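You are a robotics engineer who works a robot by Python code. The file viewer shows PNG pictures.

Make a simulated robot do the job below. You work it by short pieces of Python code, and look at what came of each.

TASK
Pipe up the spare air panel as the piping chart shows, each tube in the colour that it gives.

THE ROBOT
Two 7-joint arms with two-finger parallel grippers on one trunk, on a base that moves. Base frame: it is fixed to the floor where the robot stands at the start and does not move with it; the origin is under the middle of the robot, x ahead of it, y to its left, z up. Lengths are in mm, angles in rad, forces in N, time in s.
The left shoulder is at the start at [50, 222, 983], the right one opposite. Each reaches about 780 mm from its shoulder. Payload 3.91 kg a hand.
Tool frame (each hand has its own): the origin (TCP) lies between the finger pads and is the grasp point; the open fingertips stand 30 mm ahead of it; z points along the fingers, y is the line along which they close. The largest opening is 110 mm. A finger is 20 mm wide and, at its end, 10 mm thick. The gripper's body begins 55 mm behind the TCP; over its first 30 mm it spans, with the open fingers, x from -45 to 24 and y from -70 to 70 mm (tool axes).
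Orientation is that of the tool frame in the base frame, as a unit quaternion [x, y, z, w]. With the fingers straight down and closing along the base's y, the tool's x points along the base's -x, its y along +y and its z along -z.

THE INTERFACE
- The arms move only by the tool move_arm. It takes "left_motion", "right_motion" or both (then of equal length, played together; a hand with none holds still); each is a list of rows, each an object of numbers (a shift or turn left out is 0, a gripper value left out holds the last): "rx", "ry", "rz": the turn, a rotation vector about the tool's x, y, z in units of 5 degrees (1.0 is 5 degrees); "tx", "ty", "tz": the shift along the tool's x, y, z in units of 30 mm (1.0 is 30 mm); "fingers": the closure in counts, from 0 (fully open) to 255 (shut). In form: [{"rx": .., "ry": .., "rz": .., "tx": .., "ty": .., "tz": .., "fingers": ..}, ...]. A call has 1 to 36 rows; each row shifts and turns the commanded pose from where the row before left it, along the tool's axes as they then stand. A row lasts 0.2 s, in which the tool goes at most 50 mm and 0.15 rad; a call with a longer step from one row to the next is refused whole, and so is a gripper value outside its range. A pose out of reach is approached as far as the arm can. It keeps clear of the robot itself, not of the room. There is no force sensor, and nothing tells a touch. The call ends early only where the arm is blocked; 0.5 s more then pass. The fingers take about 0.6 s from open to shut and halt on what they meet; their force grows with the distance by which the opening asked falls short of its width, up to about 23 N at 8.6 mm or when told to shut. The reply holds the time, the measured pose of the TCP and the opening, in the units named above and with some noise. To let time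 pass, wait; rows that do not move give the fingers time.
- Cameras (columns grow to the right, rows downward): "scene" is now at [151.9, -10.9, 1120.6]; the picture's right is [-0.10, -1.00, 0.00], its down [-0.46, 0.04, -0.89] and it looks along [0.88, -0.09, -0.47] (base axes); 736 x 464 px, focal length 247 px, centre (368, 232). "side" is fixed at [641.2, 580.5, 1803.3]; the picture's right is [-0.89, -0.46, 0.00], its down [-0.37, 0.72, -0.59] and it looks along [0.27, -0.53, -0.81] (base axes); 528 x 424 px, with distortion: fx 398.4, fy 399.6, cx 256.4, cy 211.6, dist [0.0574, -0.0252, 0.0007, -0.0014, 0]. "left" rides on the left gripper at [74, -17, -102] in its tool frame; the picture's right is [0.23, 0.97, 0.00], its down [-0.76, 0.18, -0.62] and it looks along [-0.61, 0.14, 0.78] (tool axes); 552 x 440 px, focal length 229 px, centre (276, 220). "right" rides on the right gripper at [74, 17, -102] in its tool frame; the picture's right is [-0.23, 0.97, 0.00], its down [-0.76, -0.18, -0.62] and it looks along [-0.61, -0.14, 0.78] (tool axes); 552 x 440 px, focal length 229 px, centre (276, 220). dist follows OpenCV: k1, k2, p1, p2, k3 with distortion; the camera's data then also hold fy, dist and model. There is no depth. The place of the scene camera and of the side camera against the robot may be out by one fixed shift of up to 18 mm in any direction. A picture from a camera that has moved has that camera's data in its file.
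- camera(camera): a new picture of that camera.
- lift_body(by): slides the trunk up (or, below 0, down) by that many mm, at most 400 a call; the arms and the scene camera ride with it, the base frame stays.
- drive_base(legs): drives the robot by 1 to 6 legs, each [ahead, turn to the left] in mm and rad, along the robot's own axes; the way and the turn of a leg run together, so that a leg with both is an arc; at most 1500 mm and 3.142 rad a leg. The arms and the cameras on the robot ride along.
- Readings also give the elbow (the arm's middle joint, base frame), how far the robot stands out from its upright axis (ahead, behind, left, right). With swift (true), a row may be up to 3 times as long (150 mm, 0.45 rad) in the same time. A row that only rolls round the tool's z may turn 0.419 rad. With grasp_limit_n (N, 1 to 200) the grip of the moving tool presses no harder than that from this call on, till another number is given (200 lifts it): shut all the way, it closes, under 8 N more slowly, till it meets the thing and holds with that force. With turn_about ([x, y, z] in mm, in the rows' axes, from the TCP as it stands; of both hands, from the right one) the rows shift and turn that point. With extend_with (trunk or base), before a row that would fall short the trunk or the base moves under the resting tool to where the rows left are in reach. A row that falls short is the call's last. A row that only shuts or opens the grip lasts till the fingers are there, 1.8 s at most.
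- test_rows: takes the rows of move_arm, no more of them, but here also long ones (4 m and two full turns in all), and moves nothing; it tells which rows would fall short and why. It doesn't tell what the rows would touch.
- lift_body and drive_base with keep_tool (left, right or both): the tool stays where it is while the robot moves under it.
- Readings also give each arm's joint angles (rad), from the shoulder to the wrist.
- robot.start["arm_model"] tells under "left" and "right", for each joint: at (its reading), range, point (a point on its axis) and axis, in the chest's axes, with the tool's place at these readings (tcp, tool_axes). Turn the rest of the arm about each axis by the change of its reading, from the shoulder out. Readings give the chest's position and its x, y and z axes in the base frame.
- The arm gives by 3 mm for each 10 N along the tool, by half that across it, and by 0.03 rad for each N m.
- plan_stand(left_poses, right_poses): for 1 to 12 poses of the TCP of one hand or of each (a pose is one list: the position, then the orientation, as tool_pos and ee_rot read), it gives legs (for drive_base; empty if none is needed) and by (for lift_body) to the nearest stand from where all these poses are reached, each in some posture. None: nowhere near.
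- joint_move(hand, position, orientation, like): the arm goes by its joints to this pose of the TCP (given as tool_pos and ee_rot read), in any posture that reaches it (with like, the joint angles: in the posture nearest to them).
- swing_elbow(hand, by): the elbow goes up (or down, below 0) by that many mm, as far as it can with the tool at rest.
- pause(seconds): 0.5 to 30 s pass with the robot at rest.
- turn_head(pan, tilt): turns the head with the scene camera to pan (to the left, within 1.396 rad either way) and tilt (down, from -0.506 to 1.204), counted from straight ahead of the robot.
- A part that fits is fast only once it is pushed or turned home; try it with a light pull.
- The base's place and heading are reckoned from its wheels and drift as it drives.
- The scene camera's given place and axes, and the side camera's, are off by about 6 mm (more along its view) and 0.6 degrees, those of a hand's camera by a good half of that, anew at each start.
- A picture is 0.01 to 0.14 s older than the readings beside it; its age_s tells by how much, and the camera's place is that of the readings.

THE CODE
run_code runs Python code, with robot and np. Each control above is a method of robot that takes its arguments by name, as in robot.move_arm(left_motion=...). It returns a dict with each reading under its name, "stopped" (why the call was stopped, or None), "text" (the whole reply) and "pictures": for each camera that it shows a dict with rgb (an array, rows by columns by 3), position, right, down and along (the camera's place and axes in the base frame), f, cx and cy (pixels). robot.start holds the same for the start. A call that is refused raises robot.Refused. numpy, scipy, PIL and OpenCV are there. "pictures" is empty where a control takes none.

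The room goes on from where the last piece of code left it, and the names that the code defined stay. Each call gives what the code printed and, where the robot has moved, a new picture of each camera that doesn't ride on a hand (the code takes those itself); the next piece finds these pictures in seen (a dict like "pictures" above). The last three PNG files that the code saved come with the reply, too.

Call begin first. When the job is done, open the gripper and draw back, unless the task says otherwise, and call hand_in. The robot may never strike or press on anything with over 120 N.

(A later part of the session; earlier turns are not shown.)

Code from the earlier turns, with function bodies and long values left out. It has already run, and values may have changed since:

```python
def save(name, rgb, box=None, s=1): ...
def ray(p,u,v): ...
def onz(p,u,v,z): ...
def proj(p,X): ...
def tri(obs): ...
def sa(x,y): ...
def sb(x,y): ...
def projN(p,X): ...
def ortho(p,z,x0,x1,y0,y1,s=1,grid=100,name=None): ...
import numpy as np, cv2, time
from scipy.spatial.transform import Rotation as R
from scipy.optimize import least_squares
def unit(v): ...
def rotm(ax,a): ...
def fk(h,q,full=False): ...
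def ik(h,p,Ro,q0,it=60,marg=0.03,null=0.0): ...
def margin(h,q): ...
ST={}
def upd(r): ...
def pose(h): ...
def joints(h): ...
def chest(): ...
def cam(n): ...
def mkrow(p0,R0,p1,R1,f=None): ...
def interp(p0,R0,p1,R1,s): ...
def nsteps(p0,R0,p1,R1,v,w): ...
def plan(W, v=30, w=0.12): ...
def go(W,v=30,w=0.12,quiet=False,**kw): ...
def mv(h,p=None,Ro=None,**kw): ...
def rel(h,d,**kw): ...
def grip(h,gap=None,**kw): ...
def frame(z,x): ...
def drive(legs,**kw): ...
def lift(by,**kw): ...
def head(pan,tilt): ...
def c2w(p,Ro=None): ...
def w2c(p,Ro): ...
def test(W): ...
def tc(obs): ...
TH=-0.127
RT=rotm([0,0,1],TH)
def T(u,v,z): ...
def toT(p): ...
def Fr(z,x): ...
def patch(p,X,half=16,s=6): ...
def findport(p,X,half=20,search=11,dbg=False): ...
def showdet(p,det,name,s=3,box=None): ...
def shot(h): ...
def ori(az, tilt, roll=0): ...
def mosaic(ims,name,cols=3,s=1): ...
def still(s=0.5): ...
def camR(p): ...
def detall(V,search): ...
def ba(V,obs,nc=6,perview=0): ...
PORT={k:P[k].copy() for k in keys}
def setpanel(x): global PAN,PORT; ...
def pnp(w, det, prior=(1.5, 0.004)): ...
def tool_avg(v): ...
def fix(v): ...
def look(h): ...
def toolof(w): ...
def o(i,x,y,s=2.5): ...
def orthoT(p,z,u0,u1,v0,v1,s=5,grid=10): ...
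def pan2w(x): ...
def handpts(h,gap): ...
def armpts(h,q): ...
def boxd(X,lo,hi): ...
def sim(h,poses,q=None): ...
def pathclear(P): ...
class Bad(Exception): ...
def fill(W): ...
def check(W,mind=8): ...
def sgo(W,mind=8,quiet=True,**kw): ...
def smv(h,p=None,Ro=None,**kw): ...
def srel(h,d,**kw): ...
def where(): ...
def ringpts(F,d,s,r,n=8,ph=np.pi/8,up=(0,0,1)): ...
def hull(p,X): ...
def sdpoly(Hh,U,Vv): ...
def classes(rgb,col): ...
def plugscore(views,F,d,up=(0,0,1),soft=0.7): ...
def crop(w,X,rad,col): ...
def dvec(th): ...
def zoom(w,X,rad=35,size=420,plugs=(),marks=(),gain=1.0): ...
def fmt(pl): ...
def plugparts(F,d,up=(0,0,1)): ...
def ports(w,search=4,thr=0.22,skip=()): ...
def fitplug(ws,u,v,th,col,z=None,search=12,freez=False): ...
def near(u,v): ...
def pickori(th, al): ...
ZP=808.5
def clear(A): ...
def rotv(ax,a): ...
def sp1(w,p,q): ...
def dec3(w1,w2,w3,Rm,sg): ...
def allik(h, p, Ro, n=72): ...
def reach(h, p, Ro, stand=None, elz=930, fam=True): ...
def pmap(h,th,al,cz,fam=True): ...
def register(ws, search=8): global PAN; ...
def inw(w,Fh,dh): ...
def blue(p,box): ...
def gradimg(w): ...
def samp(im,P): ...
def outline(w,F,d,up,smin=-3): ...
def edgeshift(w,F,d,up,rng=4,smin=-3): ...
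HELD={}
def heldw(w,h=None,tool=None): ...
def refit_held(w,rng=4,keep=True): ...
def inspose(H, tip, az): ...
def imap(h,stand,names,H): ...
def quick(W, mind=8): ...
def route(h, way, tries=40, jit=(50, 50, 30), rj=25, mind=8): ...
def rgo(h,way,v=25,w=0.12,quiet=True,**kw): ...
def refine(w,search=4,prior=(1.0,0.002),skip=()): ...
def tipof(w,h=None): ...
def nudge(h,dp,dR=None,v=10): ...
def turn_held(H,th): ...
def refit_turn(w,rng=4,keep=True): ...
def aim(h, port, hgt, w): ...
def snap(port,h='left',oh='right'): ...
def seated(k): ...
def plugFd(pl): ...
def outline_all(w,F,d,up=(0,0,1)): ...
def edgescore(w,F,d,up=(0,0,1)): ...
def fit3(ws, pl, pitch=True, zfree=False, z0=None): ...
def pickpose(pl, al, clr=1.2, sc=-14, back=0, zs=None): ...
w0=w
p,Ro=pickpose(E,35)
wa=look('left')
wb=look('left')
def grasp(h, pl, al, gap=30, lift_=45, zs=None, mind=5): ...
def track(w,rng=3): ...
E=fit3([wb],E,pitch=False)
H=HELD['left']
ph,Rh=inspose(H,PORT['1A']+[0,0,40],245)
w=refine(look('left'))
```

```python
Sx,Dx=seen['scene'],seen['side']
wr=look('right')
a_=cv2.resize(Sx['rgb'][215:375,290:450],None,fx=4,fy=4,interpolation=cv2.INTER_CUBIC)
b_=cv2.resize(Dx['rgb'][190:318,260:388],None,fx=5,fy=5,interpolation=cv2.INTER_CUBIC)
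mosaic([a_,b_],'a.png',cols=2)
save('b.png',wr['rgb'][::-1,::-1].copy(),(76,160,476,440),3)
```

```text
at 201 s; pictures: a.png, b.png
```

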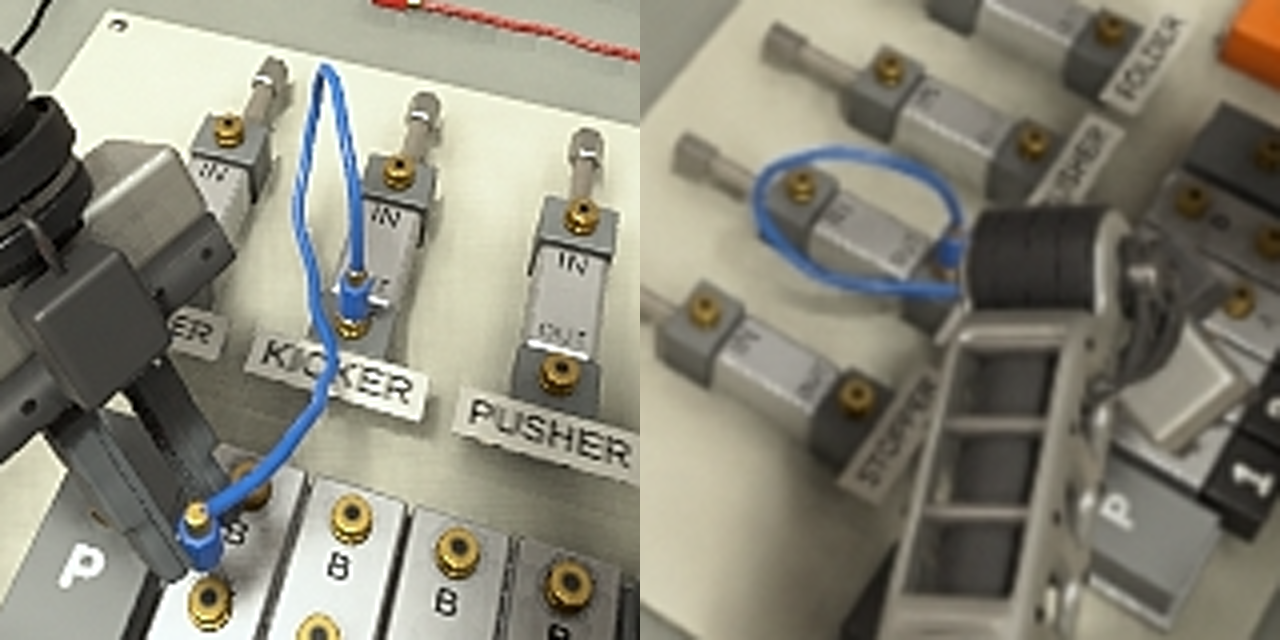

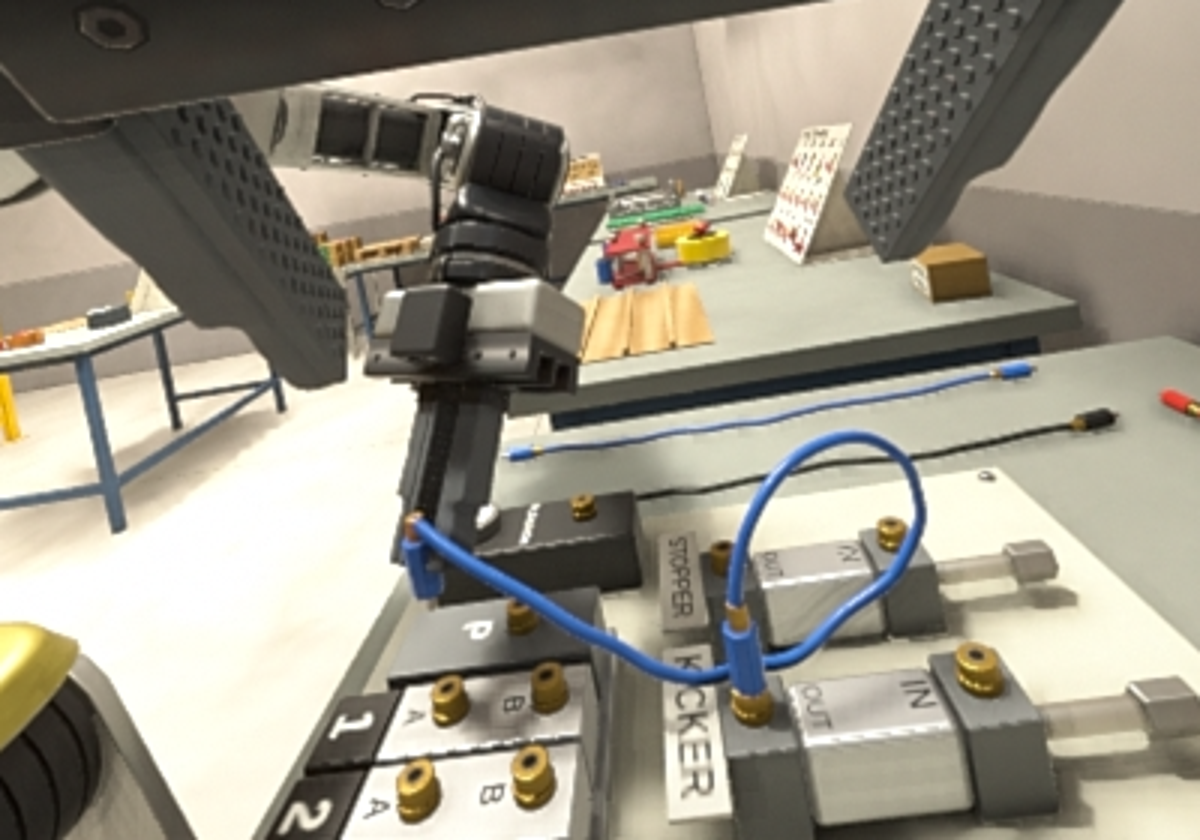

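```python
lib7=r'''
DONE={}
def rlook(h,skip=()):
    return refine(look(h),prior=(0.8,0.0017),skip=list(skip)+list(DONE))
def zport(w,port,size=300,rad=27,pl=True):
    return zoom(w,PORT[port]+[0,0,10],size=size,rad=rad,gain=1.4,plugs=[heldw(w)] if pl else [],marks=[PORT[port]])
def lineup(h,port,hs=(10,3),trk=True):
    ims=[]; w=rlook(h)
    if trk: print(track(w))
    for i,hg in enumerate(list(hs)+[hs[-1]]*2):
        aim(h,port,hg,w); still(); w=rlook(h); t=track(w) if trk else ''; e=toT(tipof(w)-PORT[port])
        print('hover',e,t,'ports',len(w['det']),port in w['det'],'res',np.round(w['pres'],2).max() if len(w['pres']) else None)
        if i>=len(hs)-1 and np.hypot(*e[:2])<0.7: break
    return w
def push(h,port,w,maxover=11):
    ims=[zport(w,port)]; e=tipof(w)-PORT[port]; cmd=e[2]
    nudge(h,np.array([-e[0],-e[1],-e[2]-5]),v=3); cmd=-5; still(); w=rlook(h,[port]); e=toT(tipof(w)-PORT[port]); print('cmd',cmd,e,len(w['det'])); ims.append(zport(w,port))
    if e[2]>-1.2 or np.hypot(*e[:2])>2.2:
        print('NOT ENTERED'); return False,ims
    for dz in (5,3,3,2,2):
        if cmd-dz<-10-maxover: break
        nudge(h,np.array([0,0,-dz]),v=2); cmd-=dz; still(); w=rlook(h,[port]); e=toT(tipof(w)-PORT[port]); print('cmd',cmd,e,len(w['det']))
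        if e[2]<-9.3 and cmd<=-13: break
    z0=e[2]; nudge(h,np.array([0,0,-2]),v=2); cmd-=2; still(); w=rlook(h,[port]); e=toT(tipof(w)-PORT[port]); print('press',cmd,e); ims.append(zport(w,port))
    z1=e[2]; nudge(h,np.array([0,0,z1+3-cmd]),v=3); still(); w=rlook(h,[port]); e=toT(tipof(w)-PORT[port]); print('pull',e,'gap',ST[h+'_finger_gap']); ims.append(zport(w,port))
    nudge(h,np.array([0,0,-3]),v=3)
    return bool(z1<-9.0 and z1>z0-0.9 and e[2]<z1+1.2),ims
def release(h,port,gap=30,back=35):
    grip(h,gap); DONE[port]=HELD[h]['col']; HELD.pop(h); still()
    p,Ro=pose(h); nudge(h,-back*Ro[:,2]+[0,0,5],v=12); still()
    w=rlook(h); return zoom(w,PORT[port]+[0,0,15],size=300,rad=35,gain=1.4,plugs=[seated(port)])
'''
exec(lib7); DONE['KICK_OUT']='blue'
w=lineup('left','1A')
ok,ims=push('left','1A',w); print(ok)
mosaic(ims,'a.png',cols=len(ims))
```

```text
dturn 0.0 dy 0.0 q 5.2 alpha 36.2
hover [-1.  -0.1 10.7] dturn -0.3 dy -0.2 q 5.5 alpha 35.9 ports 5 True res 0.16
hover [-0.1 -0.8  3.4] dturn -0.1 dy 0.3 q 5.3 alpha 35.8 ports 4 True res 0.17
hover [0.1 1.2 3.1] dturn 0.9 dy 0.0 q 5.2 alpha 36.7 ports 4 True res 0.1
hover [0.7 0.7 3.1] dturn 1.4 dy -0.0 q 5.1 alpha 38.1 ports 4 True res 0.1
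cmd -5 [-0.1  0.1 -2.8] 3
cmd -10 [-0.1  0.1 -5.6] 2
cmd -13 [-0.3  0.7 -8.9] 2
cmd -16 [-0.6  0.3 -9.4] 2
press -18 [-0.3  0.7 -9.2]
pull [-0.7  0.2 -8.8] gap 13.4
True
at 215 s; pictures: scene, side, a.png
```

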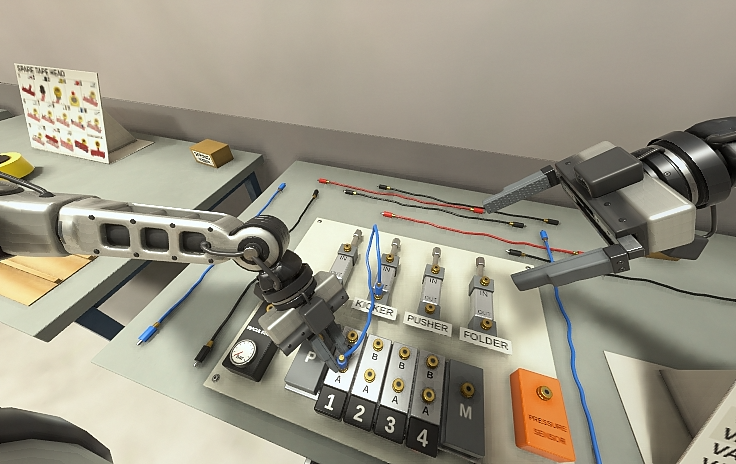

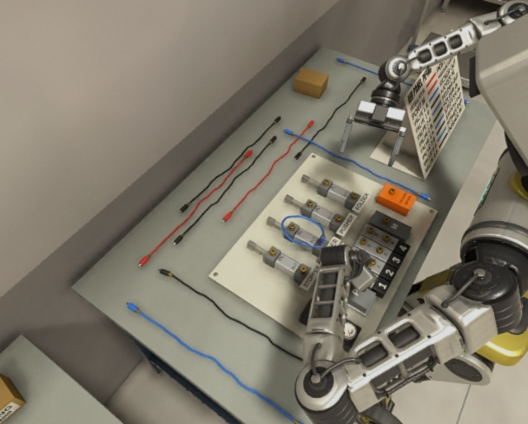

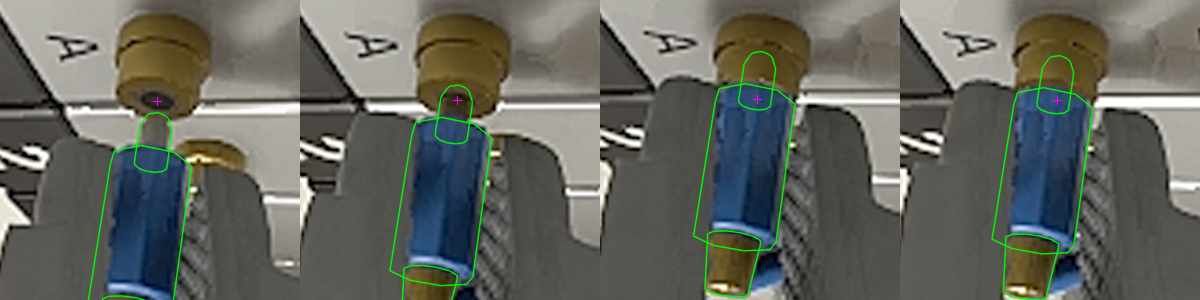

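```python
im=release('left','1A')
srel('left',[20,40,130]); still()
w=rlook('left'); wr=rlook('right')
mosaic([im,zoom(wr,PORT['1A']+[0,0,15],size=300,rad=35,gain=1.2,plugs=[seated('1A')]),zoom(wr,PORT['KICK_OUT']+[0,0,15],size=300,rad=35,gain=1.2,plugs=[seated('KICK_OUT')])],'a.png')
save('b.png',wr['rgb'][::-1,::-1].copy(),(76,200,476,440),2.5)
```

```text
at 219 s; pictures: scene, side, a.png, b.png
```

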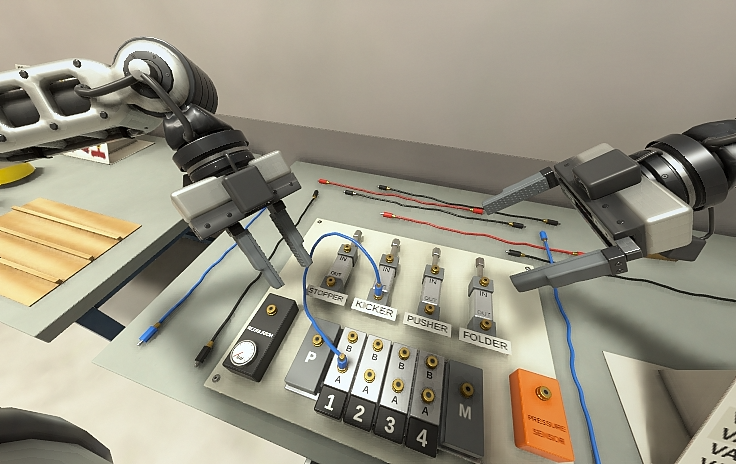

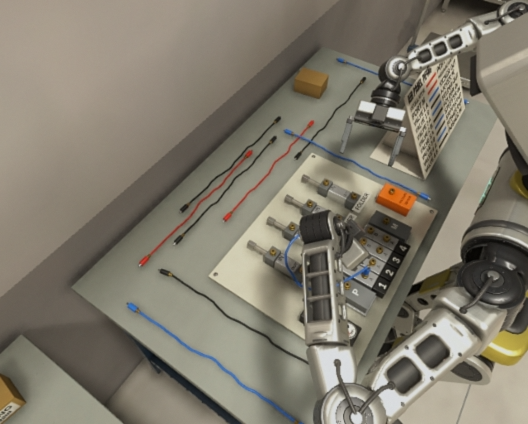

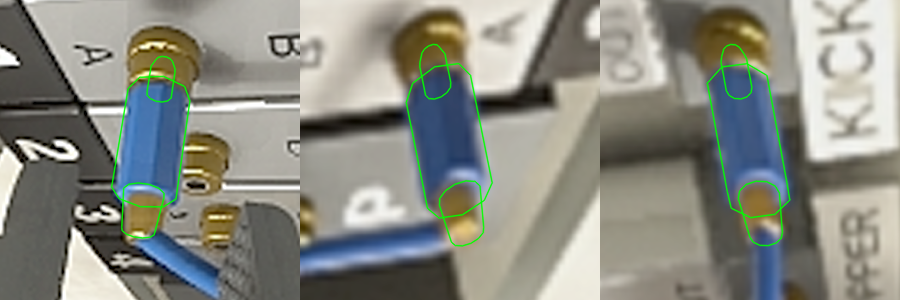

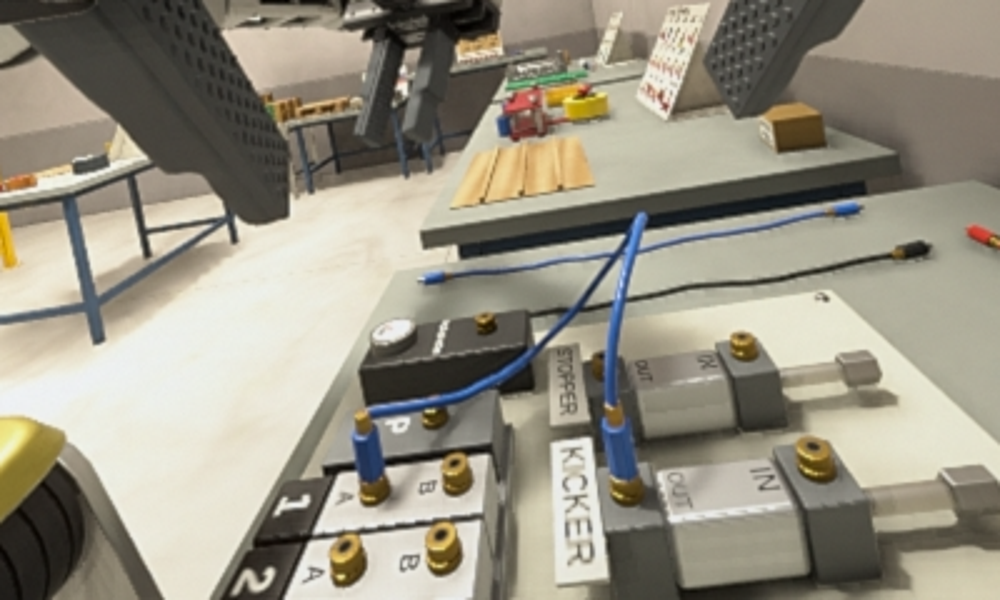

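```python
def spin(h,p1,az0,az1,t0=0,t1=0,zmid=None):
    # waypoints from the present place to p1 while the azimuth runs from az0 to az1 (unwrapped)
    p0=pose(h)[0]; n=max(1,int(np.ceil(abs(az1-az0)/70))); out=[]
    for k in range(1,n+1):
        s=k/n; p=p0+(p1-p0)*s
        if zmid and k<n: p[2]=max(p[2],zmid)
        out.append((p,ori(az0+(az1-az0)*s,(t0*(1-s)**2+t1*s**2)),int(k<n)))
    return out
def hover(h,pl,al,via,hgt=50,gap=34,search=8,pitch=False):
    p,Ro=pickpose(pl,al); grip(h,gap)
    rgo(h,via+[(p+[0,0,hgt],Ro,0)]); still(); w=look(h)
    q=fitplug([w],pl['u'],pl['v'],pl['th'],pl['col'],search=search); q=fit3([w],q,pitch=False); print(fmt(q))
    return q,zoom(w,plugFd(q)[0]-13*plugFd(q)[1],plugs=[plugFd(q)],size=330,gain=1.3,rad=45)
K0=dict(u=569,v=351,th=183,z=ZP,col='black')
K0,im=hover('left',K0,72,spin('left',T(640,380,1020),245,0,20,-10,zmid=1080))
mosaic([im],'a.png',cols=1)
```

```text
{'u': 568.3, 'v': 351.5, 'th': 183.4, 'pit': 0.0, 'z': 808.5, 'col': 'black', 'score': 6.8}
at 230 s; pictures: scene, side, a.png
```

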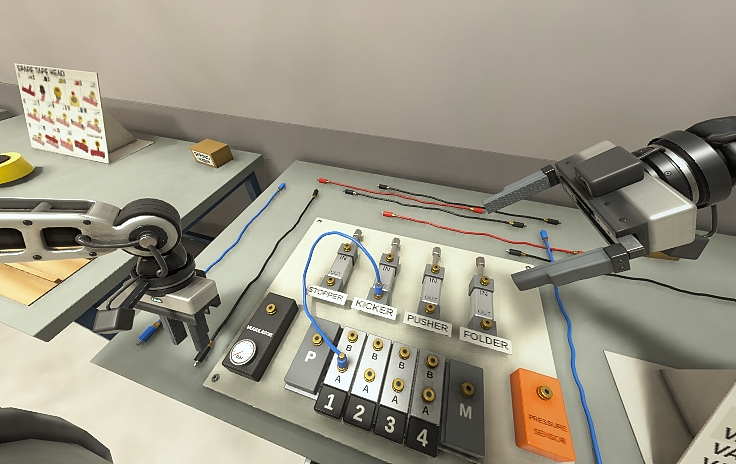

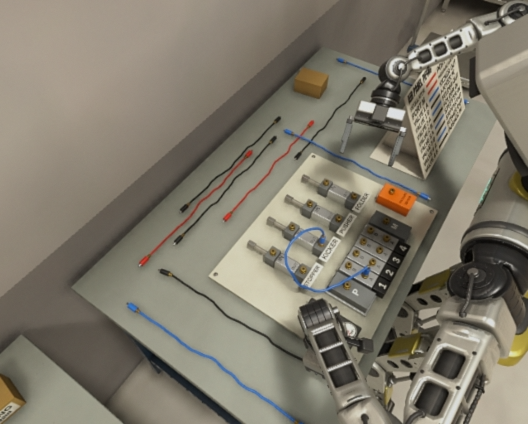

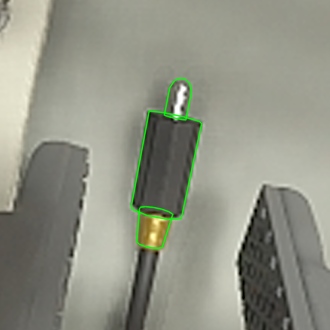

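```python
p,Ro=pickpose(K0,72,clr=2)
smv('left',p,Ro,v=12,mind=4); print(grip('left'))
srel('left',[0,0,12],mind=4); srel('left',[-5,60,0],v=15,mind=4); srel('left',[0,0,-11],v=8,mind=4); grip('left',34); srel('left',[0,0,50],v=15,mind=4)
K0.update(u=K0['u']-5,v=K0['v']+60)
K0,im=hover('left',K0,34,[])
mosaic([im]+grasp('left',K0,34),'a.png',cols=4)
```

```text
[13.5]
{'u': 563.7, 'v': 412.0, 'th': 178.1, 'pit': 0.0, 'z': 808.5, 'col': 'black', 'score': 5.6}
gap 13.7 tcp z 828.0 want 827.8 F [ 1.5  0.1 36.8] shift [-0.7  0.1] q 5.2
turn dturn -1.2 dy 0.1 q 6.7 alpha 33.2
at 246 s; pictures: scene, side, a.png
```

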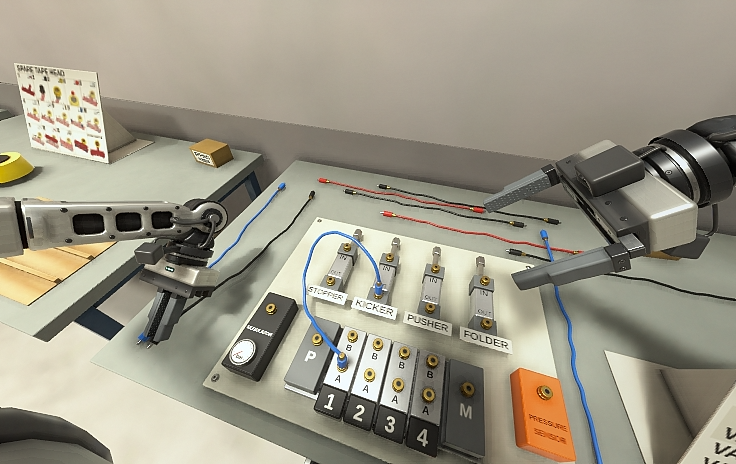

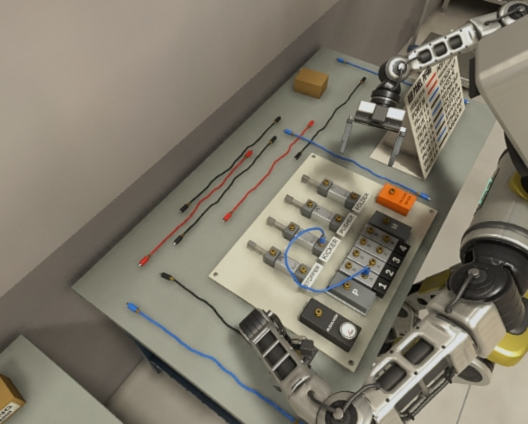

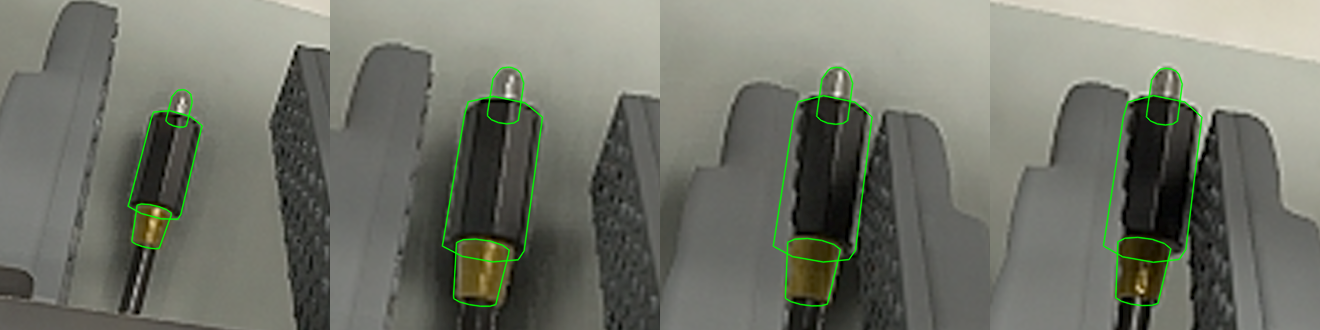

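```python
drive([[-75,0]])
rgo('left',[(T(560,410,920),ori(0,-25),1),(T(660,380,950),ori(0,33),0)]); still()
w=look('left'); print(track(w)); save('a.png',w['rgb'],(76,0,476,300),2); where()
```

```text
base [294.4, -41.2, -0.135] None stands [455.0, 293.0, 560.0, 518.0]
dturn 4.8 dy -0.2 q 6.3 alpha 37.9
left [659.9 381.4 949.3] z [0.54, 0.0, -0.84] x [-0.84, 0.0, -0.54] gap 13.6 q [0.96, 1.75, -1.35, 2.3, -2.21, 0.78, -2.29] elbow [ 323.2  516.8 1213.5]
right [ 666.9  -91.3 1091.8] z [-0.16, 0.75, -0.64] x [0.13, -0.62, -0.77] gap 109.9 q [2.08, 0.91, -2.13, 1.98, -0.48, 0.86, 1.88] elbow [ 516.1 -449.8 1276.6]
at 252 s; pictures: scene, side, a.png
```

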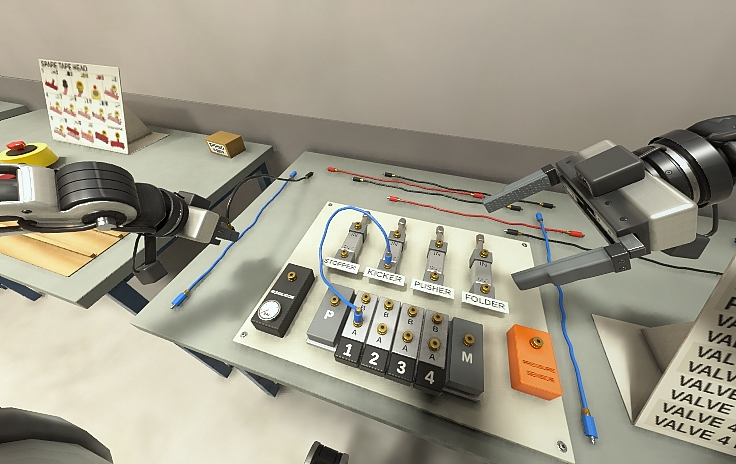

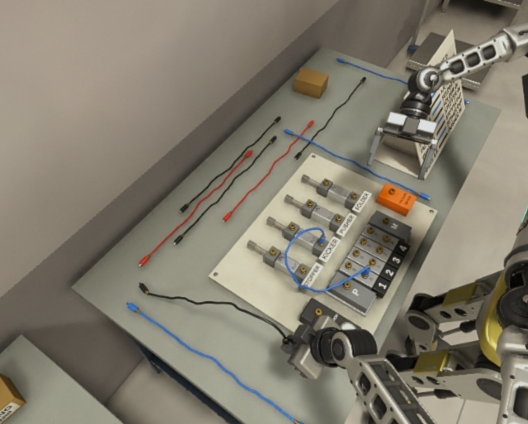

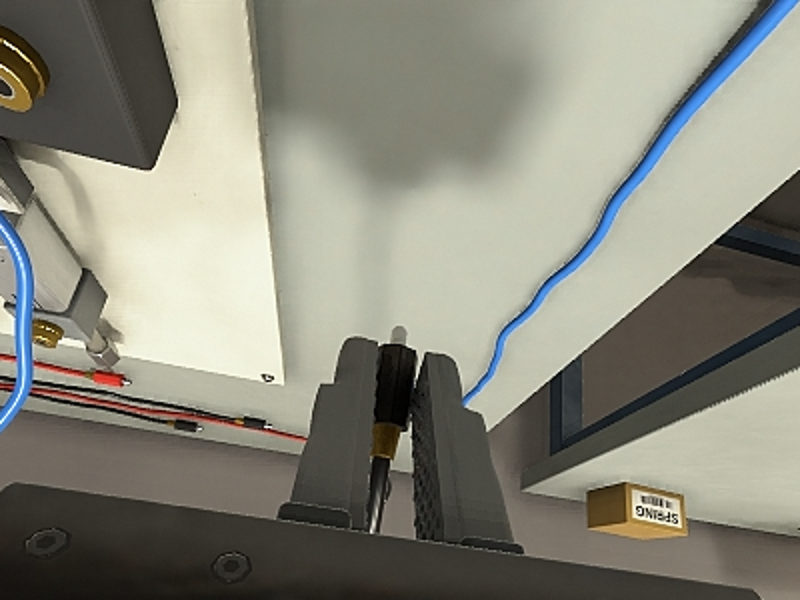

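```python
H=HELD['left']
ph,Rh=inspose(H,PORT['STOP_OUT']+[0,0,35],5)
rgo('left',[(ph+RT@[-70,110,25],Rh,1),(ph+RT@[-60,0,15],Rh,1),(ph,Rh,0)],quiet=False,v=18,jit=(15,15,10),rj=10); still(1)
w=look('left'); register([w,look('right')]); w=rlook('left'); print(track(w),list(w['det']),w['pnp'][:3])
save('a.png',w['rgb'],(0,0,552,300),2)
```

```text
left at [747.1  75.5 940.2] err [ 1.2 -0.4 -0.1] ang 0.1 gap 13.6 q [1.12, 0.88, -1.44, 2.24, -2.59, 1.49, -1.68]
panel [610.3  25.5 865.3] ang -0.1291 n [2, 2] res 0.11
dturn -0.3 dy 0.0 q 6.1 alpha 37.7 ['REG', 'STOP_OUT'] [ 0.1  0.1 -0. ]
at 256 s; pictures: scene, side, a.png
```

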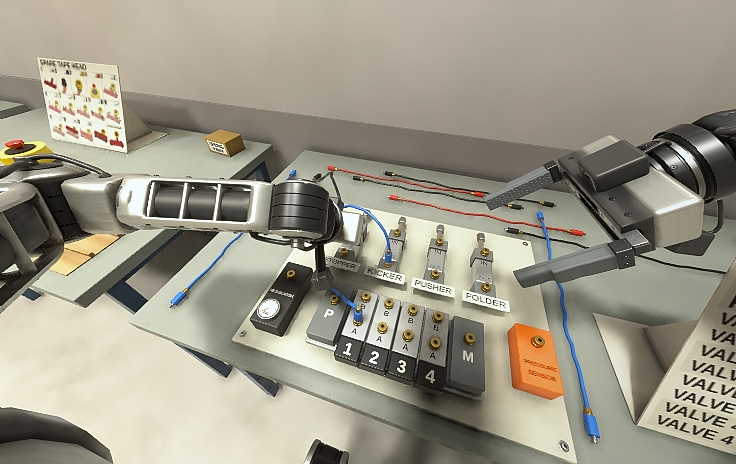

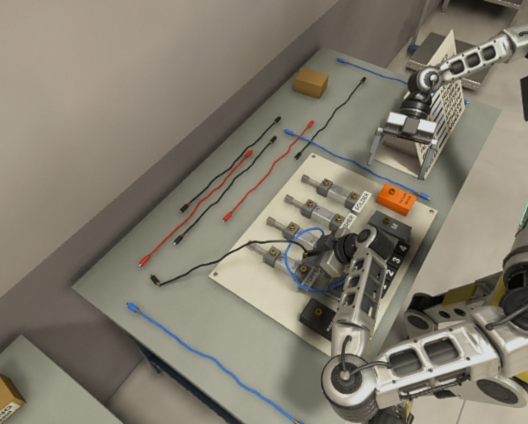

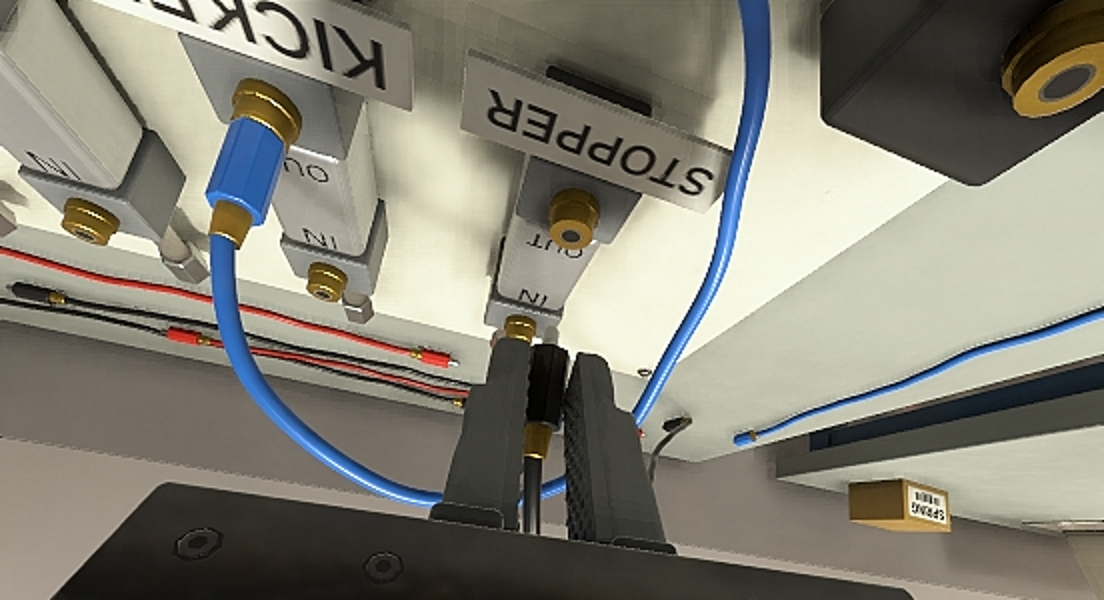

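```python
def refine(w,search=3,prior=(1.0,0.002),skip=()):
    det=ports(w,search=search,skip=skip,thr=0.15)
    for _ in range(4):
        if not det: q=dict(w); q['pnp']=np.zeros(6); q['pres']=[]; q['det']={}; return q
        q=pnp(w,det,prior); q['det']=dict(det)
        if q['pres'].max()<0.45: break
        det.pop(list(det)[int(q['pres'].argmax())])
    return q
w=lineup('left','STOP_OUT')
ok,ims=push('left','STOP_OUT',w); print(ok)
mosaic(ims,'a.png',cols=len(ims))
```

```text
dturn -0.2 dy 0.0 q 6.1 alpha 37.5
hover [ 5.5 -0.2  7.2] dturn 1.6 dy -0.1 q 6.0 alpha 39.1 ports 2 True res 0.07
hover [-7.3 -1.5  5.9] dturn 2.9 dy -0.1 q 5.4 alpha 42.0 ports 3 True res 0.12
hover [0.8 0.8 3.9] dturn -4.1 dy 0.2 q 6.3 alpha 37.9 ports 1 True res 0.01
hover [-0.8 -0.6  2.7] dturn 4.5 dy -0.2 q 5.5 alpha 42.5 ports 2 True res 0.06
cmd -5 [ 4.7 -2.  -1.5] 1
NOT ENTERED
False
at 263 s; pictures: scene, side, a.png
```

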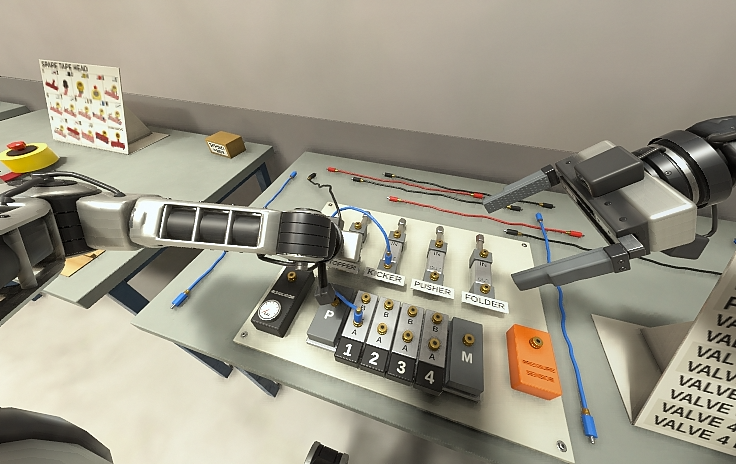

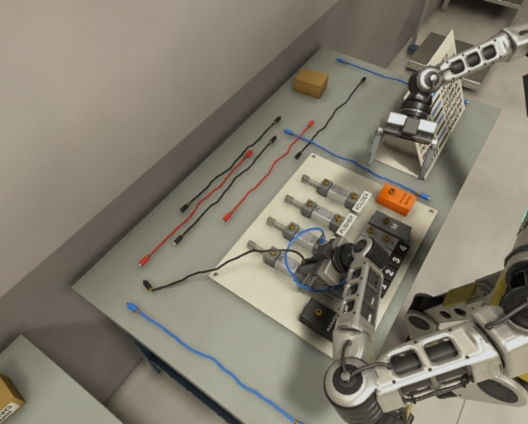

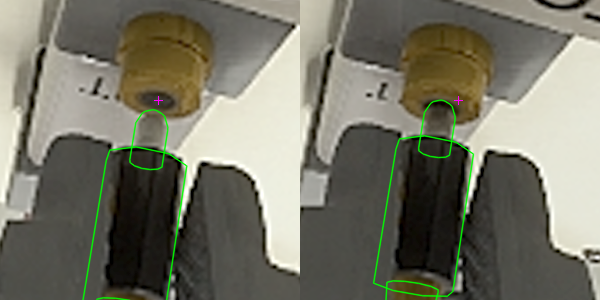

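```python
nudge('left',np.array([0,0,9.]),v=4); still()
w0=look('left'); det={}
for k,X in PORT.items():
    if (X-w0['position'])@w0['along']<30: continue
    d=findport(w0,X,half=16,search=4)
    if d: det[k]=d[0]; print(k,d[0],(d[0]-proj(w0,X)).round(2).tolist(),toT(d[1]-X),round(d[2],2))
showdet(w0,det,'a.png',2,(0,0,552,260))
```

```text
REG [568.1  95.2] [25.26, -9.19] [-5.7  1.8  0. ] 0.16
STOP_OUT [276.6 157.2] [-0.99, -0.57] [-0.4 -0.8  0. ] 0.27
KICK_IN [150.2 175.4] [-1.67, -0.48] [-0.3 -1.4  0. ] 0.15
at 264 s; pictures: scene, side, a.png
```

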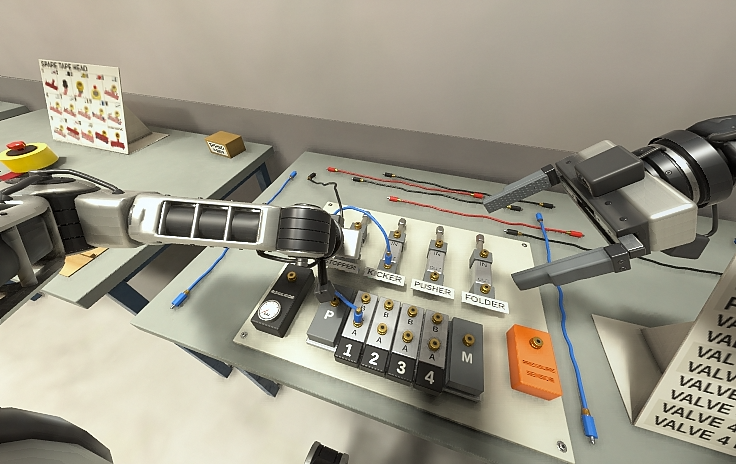

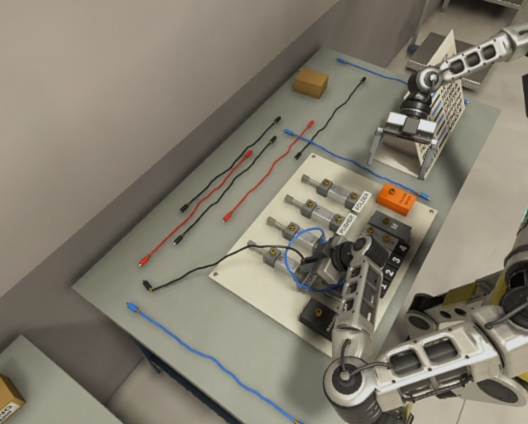

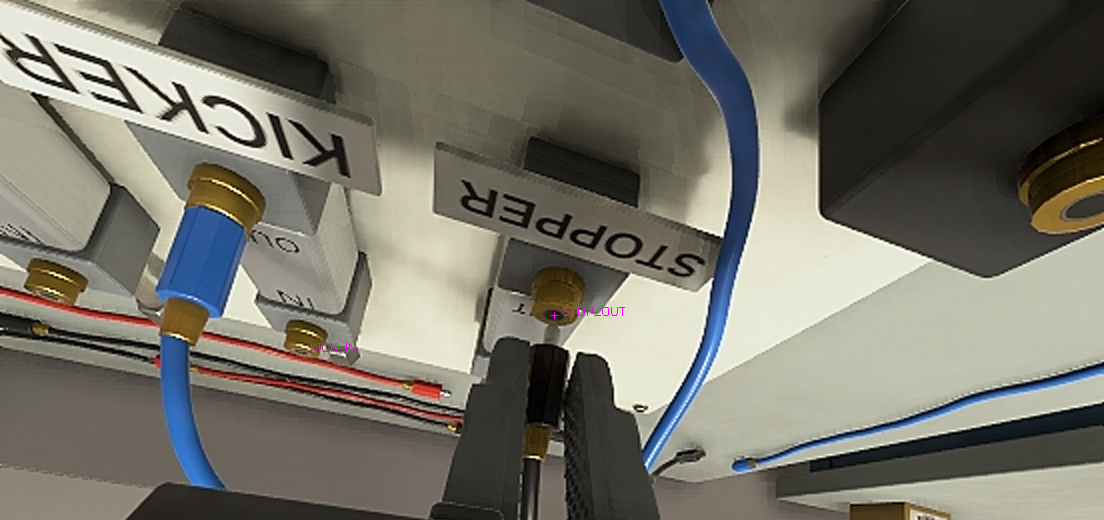

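```python
lib8=r'''
def ports(w,search=3,thr=0.2,skip=()):
    det={}; Hh,Wd=w['rgb'].shape[:2]
    for k,X in PORT.items():
        if k in skip or k in DONE: continue
        if (X-w['position'])@w['along']<30: continue
        u,v=projN(w,ringpts(X,np.array([0,0,1.]),0,11,8))
        if u.min()<2 or u.max()>Wd-3 or v.min()<2 or v.max()>(270 if 'h' in w else Hh-3): continue
        d=findport(w,X,half=16 if search<=5 else search+12,search=search)
        if d and d[2]>thr and np.linalg.norm(d[1]-X)<search+1: det[k]=d[0]
    return det
def pnp(w,det,prior=(1.0,0.002),sig=0.15):
    p0=np.array(w['position']); R0=camR(w); X=np.array([PORT[k] for k in det]); U=np.array([det[k] for k in det])
    def mk(x):
        q=dict(w); q['position']=p0+x[:3]; q['right'],q['down'],q['along']=(R.from_rotvec(x[3:]).as_matrix()@R0).T; return q
    def res(x):
        u,v=projN(mk(x),X); return np.r_[((np.c_[u,v]-U)/sig).ravel(),x[:3]/prior[0],x[3:]/prior[1]]
    s=least_squares(res,np.zeros(6),x_scale=[1,1,1,.005,.005,.005])
    q=mk(s.x); q['pnp']=s.x; q['pres']=np.hypot(*(s.fun[:2*len(X)].reshape(-1,2)*sig).T); q['chi']=2*s.cost; return q
def refine(w,search=3,prior=(1.0,0.002),skip=(),thr=0.16):
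    det=ports(w,search=search,skip=skip,thr=thr)
    while det:
        q=pnp(w,det,prior); q['det']=dict(det)
        if q['chi']<16+2.5*len(det): return q
        if len(det)==1: break
        k=min(det,key=lambda k:pnp(w,{a:b for a,b in det.items() if a!=k},prior)['chi']); det.pop(k)
    q=dict(w); q['pnp']=np.zeros(6); q['pres']=[]; q['det']={}; return q
def alpha(h): H=HELD[h]; return np.degrees(np.arctan2(H['d'][0],H['d'][2]))
def lineup(h,port,hs=(10,3)):
    w=rlook(h)
    for i,hg in enumerate(list(hs)+[hs[-1]]*2):
        aim(h,port,hg,w); still(); w=rlook(h); ds,q=refit_turn(w,2,keep=False); e=toT(tipof(w)-PORT[port])
        print('hover',e,'seen turn',ds,'ports',len(w['det']),port in w['det'],'pnp',w['pnp'][:3])
        if i>=len(hs)-1 and np.hypot(*e[:2])<0.9: break
    return w
'''
exec(lib8)
H=HELD['left']; turn_held(H,np.radians(38-alpha('left'))); H['F'][1]=0.1
w=rlook('left'); aim('left','STOP_OUT',20,w); still(); w=rlook('left'); print(track(w)); im=zport(w,'STOP_OUT',400,35)
w=lineup('left','STOP_OUT')
mosaic([im,zport(w,'STOP_OUT',400,20)],'a.png',cols=2)
```

```text
dturn 3.8 dy -0.2 q 6.4 alpha 41.8
hover [-0.1  0.4 11. ] seen turn [ 0.3 -0. ] ports 2 True pnp [ 0.8  0.7 -0.7]
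hover [ 0.3 -0.7  2.5] seen turn [1.7 0.1] ports 1 True pnp [-0.   0.5 -0. ]
at 269 s; pictures: scene, side, a.png
```

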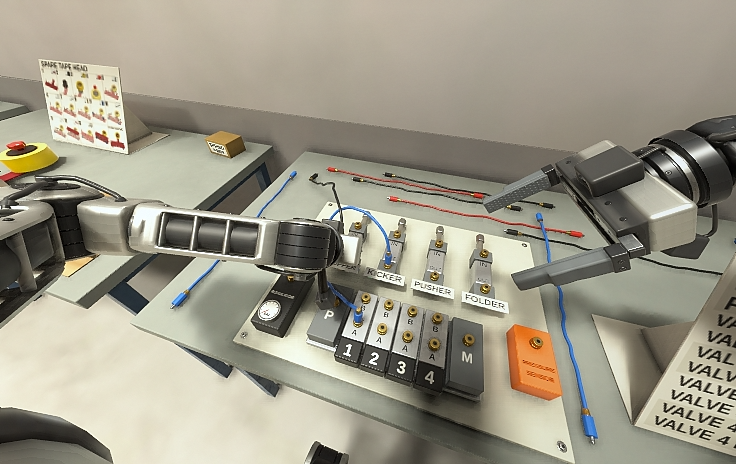

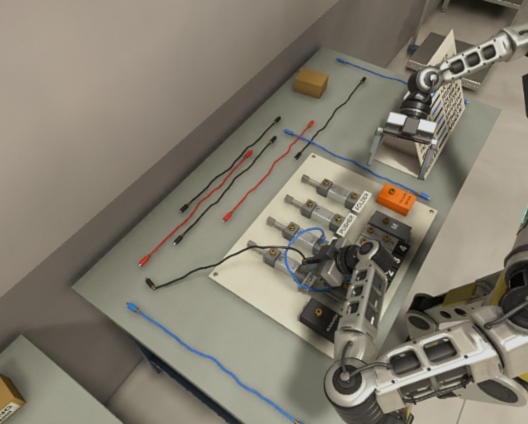

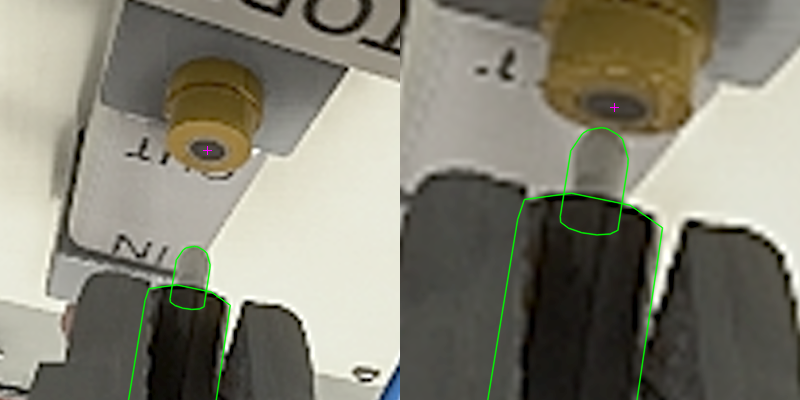

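```python
lib9=r'''
def push(h,port,w,maxover=11):
    ims=[zport(w,port)]; e=tipof(w)-PORT[port]; off=0.6*w['pnp'][:3]
    def meas(tag):
        still(); w=look(h); w=dict(w); w['position']=w['position']+off; w=rlook2(w,[port]); e=toT(tipof(w)-PORT[port]); print(tag,e,len(w['det']),end=' | '); return w,e
    nudge(h,np.array([-e[0],-e[1],0])*0.8+[0,0,-e[2]+1],v=3); nudge(h,np.array([0,0,-7.]),v=3); cmd=-6; w,e=meas(cmd); ims.append(zport(w,port))
    if e[2]>-1.5 or np.hypot(*e[:2])>2.8:
        print('NOT ENTERED'); return False,ims
    for dz in (5,4,3,2):
        if cmd-dz<-10-maxover: break
        nudge(h,np.array([0,0,-dz]),v=2); cmd-=dz; w,e=meas(cmd)
        if e[2]<-8.8 and cmd<=-15: break
    z0=e[2]; nudge(h,np.array([0,0,-2.]),v=2); cmd-=2; w,e=meas('press'); ims.append(zport(w,port))
    z1=e[2]; nudge(h,np.array([0,0,z1+3-cmd]),v=3); w,e=meas('pull'); print('gap',ST[h+'_finger_gap']); ims.append(zport(w,port))
    nudge(h,np.array([0,0,-3.]),v=3)
    return bool(z1<-8.5 and e[2]<z1+1.8),ims
def rlook2(w,skip=()): return refine(w,prior=(0.8,0.0017),skip=list(skip))
'''
exec(lib9)
ok,ims=push('left','STOP_OUT',w); print(ok)
mosaic(ims,'a.png',cols=len(ims))
```

```text
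-6 [-0.2 -0.9 -2.9] 0 | -11 [ 0.1 -0.6 -5.8] 0 | -15 [ 0.6 -0.2 -9.1] 0 | press [ 0.4 -1.  -9.4] 0 | pull [-0.9 -0.4 -9.2] 0 | gap 13.7
True
at 277 s; pictures: scene, side, a.png
```

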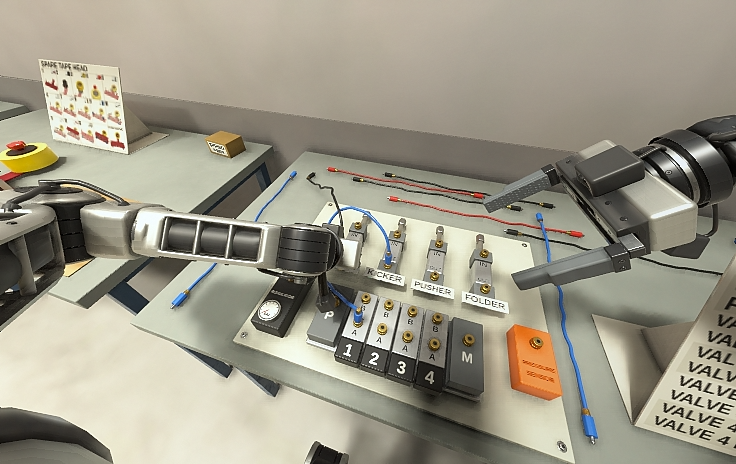

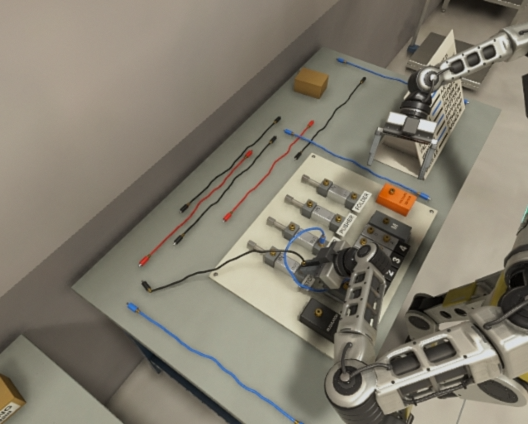

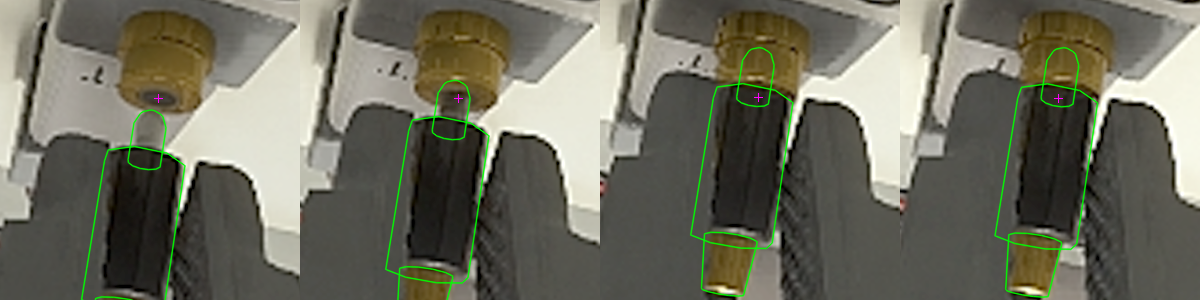

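```python
im=release('left','STOP_OUT')
def baseT():
    x,y,hd=ST['robot x, y, heading']; p=toT([x,y,0])[:2]-(toT(PAN[:3])[:2]-[610.4,26.1]); return p[0],p[1],hd-(PAN[3]+0.1313)-TH
def stand(u):
    b=baseT(); d=u-b[0]
    if abs(d)>8: drive([[d*1.03,0]])
    print('stand',np.round(baseT(),3).tolist())
rgo('left',[(T(680,220,1060),ori(10,5),1),(T(700,330,1080),ori(70,0),1),(T(780,380,1060),ori(150,-15),0)])
stand(385); still()
rgo('left',[(T(990,400,950),ori(180,-45),0)]); still()
w=look('left'); register([look('right')])
mosaic([im,cv2.resize(orthoT(w,ZP,950,1150,320,520,3,grid=20),(600,600))[:300*2][::1,::1][:600,:600][::2,::2]],'a.png',cols=2,s=1.5)
```

```text
base [378.6, -53.9, -0.131] None stands [554.0, 293.0, 555.0, 518.0]
stand [382.451, -4.925, -0.006]
panel [611.2  25.9 865.3] ang -0.1332 n [4] res 0.04
at 291 s; pictures: scene, side, a.png
```

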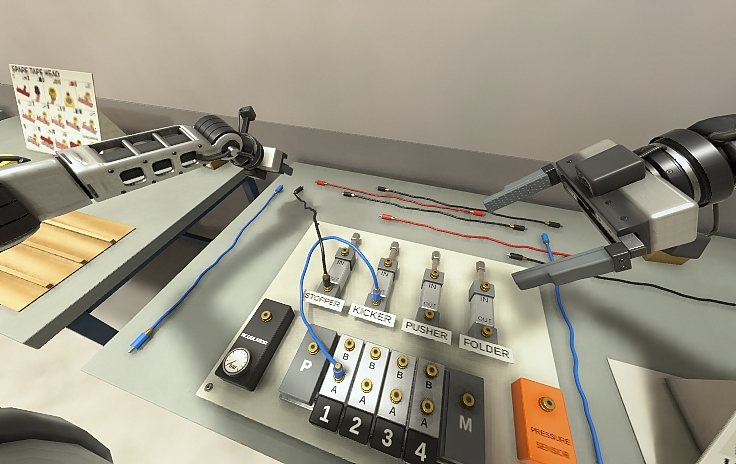

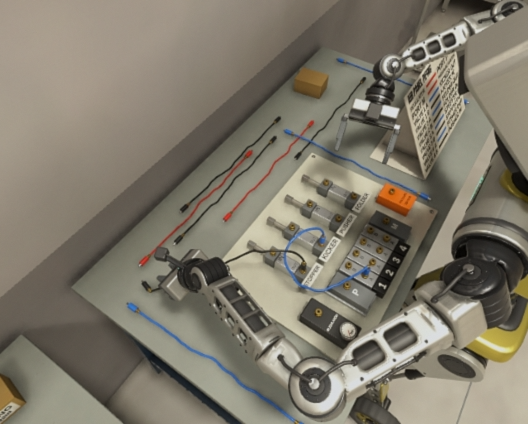

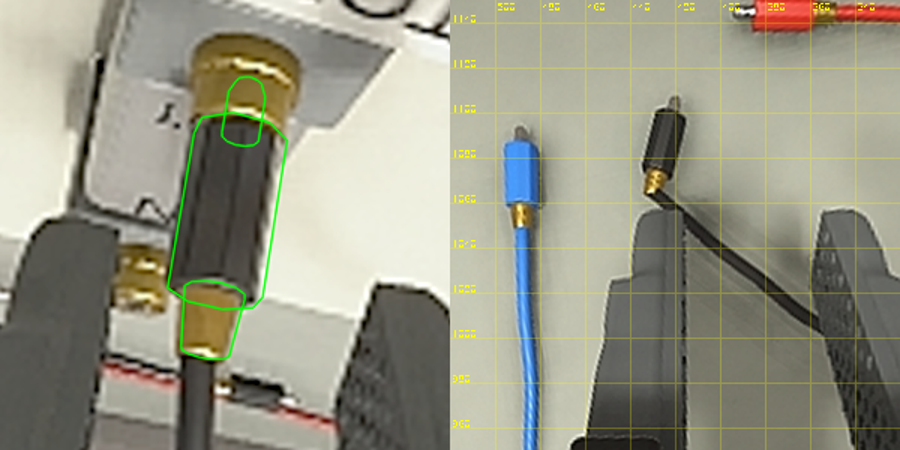

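```python
srel('right',[0,0,90]); srel('left',[0,0,60])
lift(-90)
E=dict(u=1088,v=425,th=-14,z=ZP,col='black')
print(reach('left',*pickpose(E,33))[0])
E,im=hover('left',E,33,[],search=4)
mosaic([im]+grasp('left',E,33,gap=28),'a.png',cols=4)
```

```text
chest [381.3, -51.3, 1098.8] None
0.6427388959709288
{'u': 1085.7, 'v': 426.0, 'th': -14.3, 'pit': 0.0, 'z': 808.5, 'col': 'black', 'score': 6.5}
gap 13.6 tcp z 826.5 want 827.4 F [ 1.9  0.1 35.9] shift [-0.9  0.1] q 6.5
turn dturn -0.1 dy -0.0 q 6.7 alpha 33.0
at 303 s; pictures: scene, side, a.png
```

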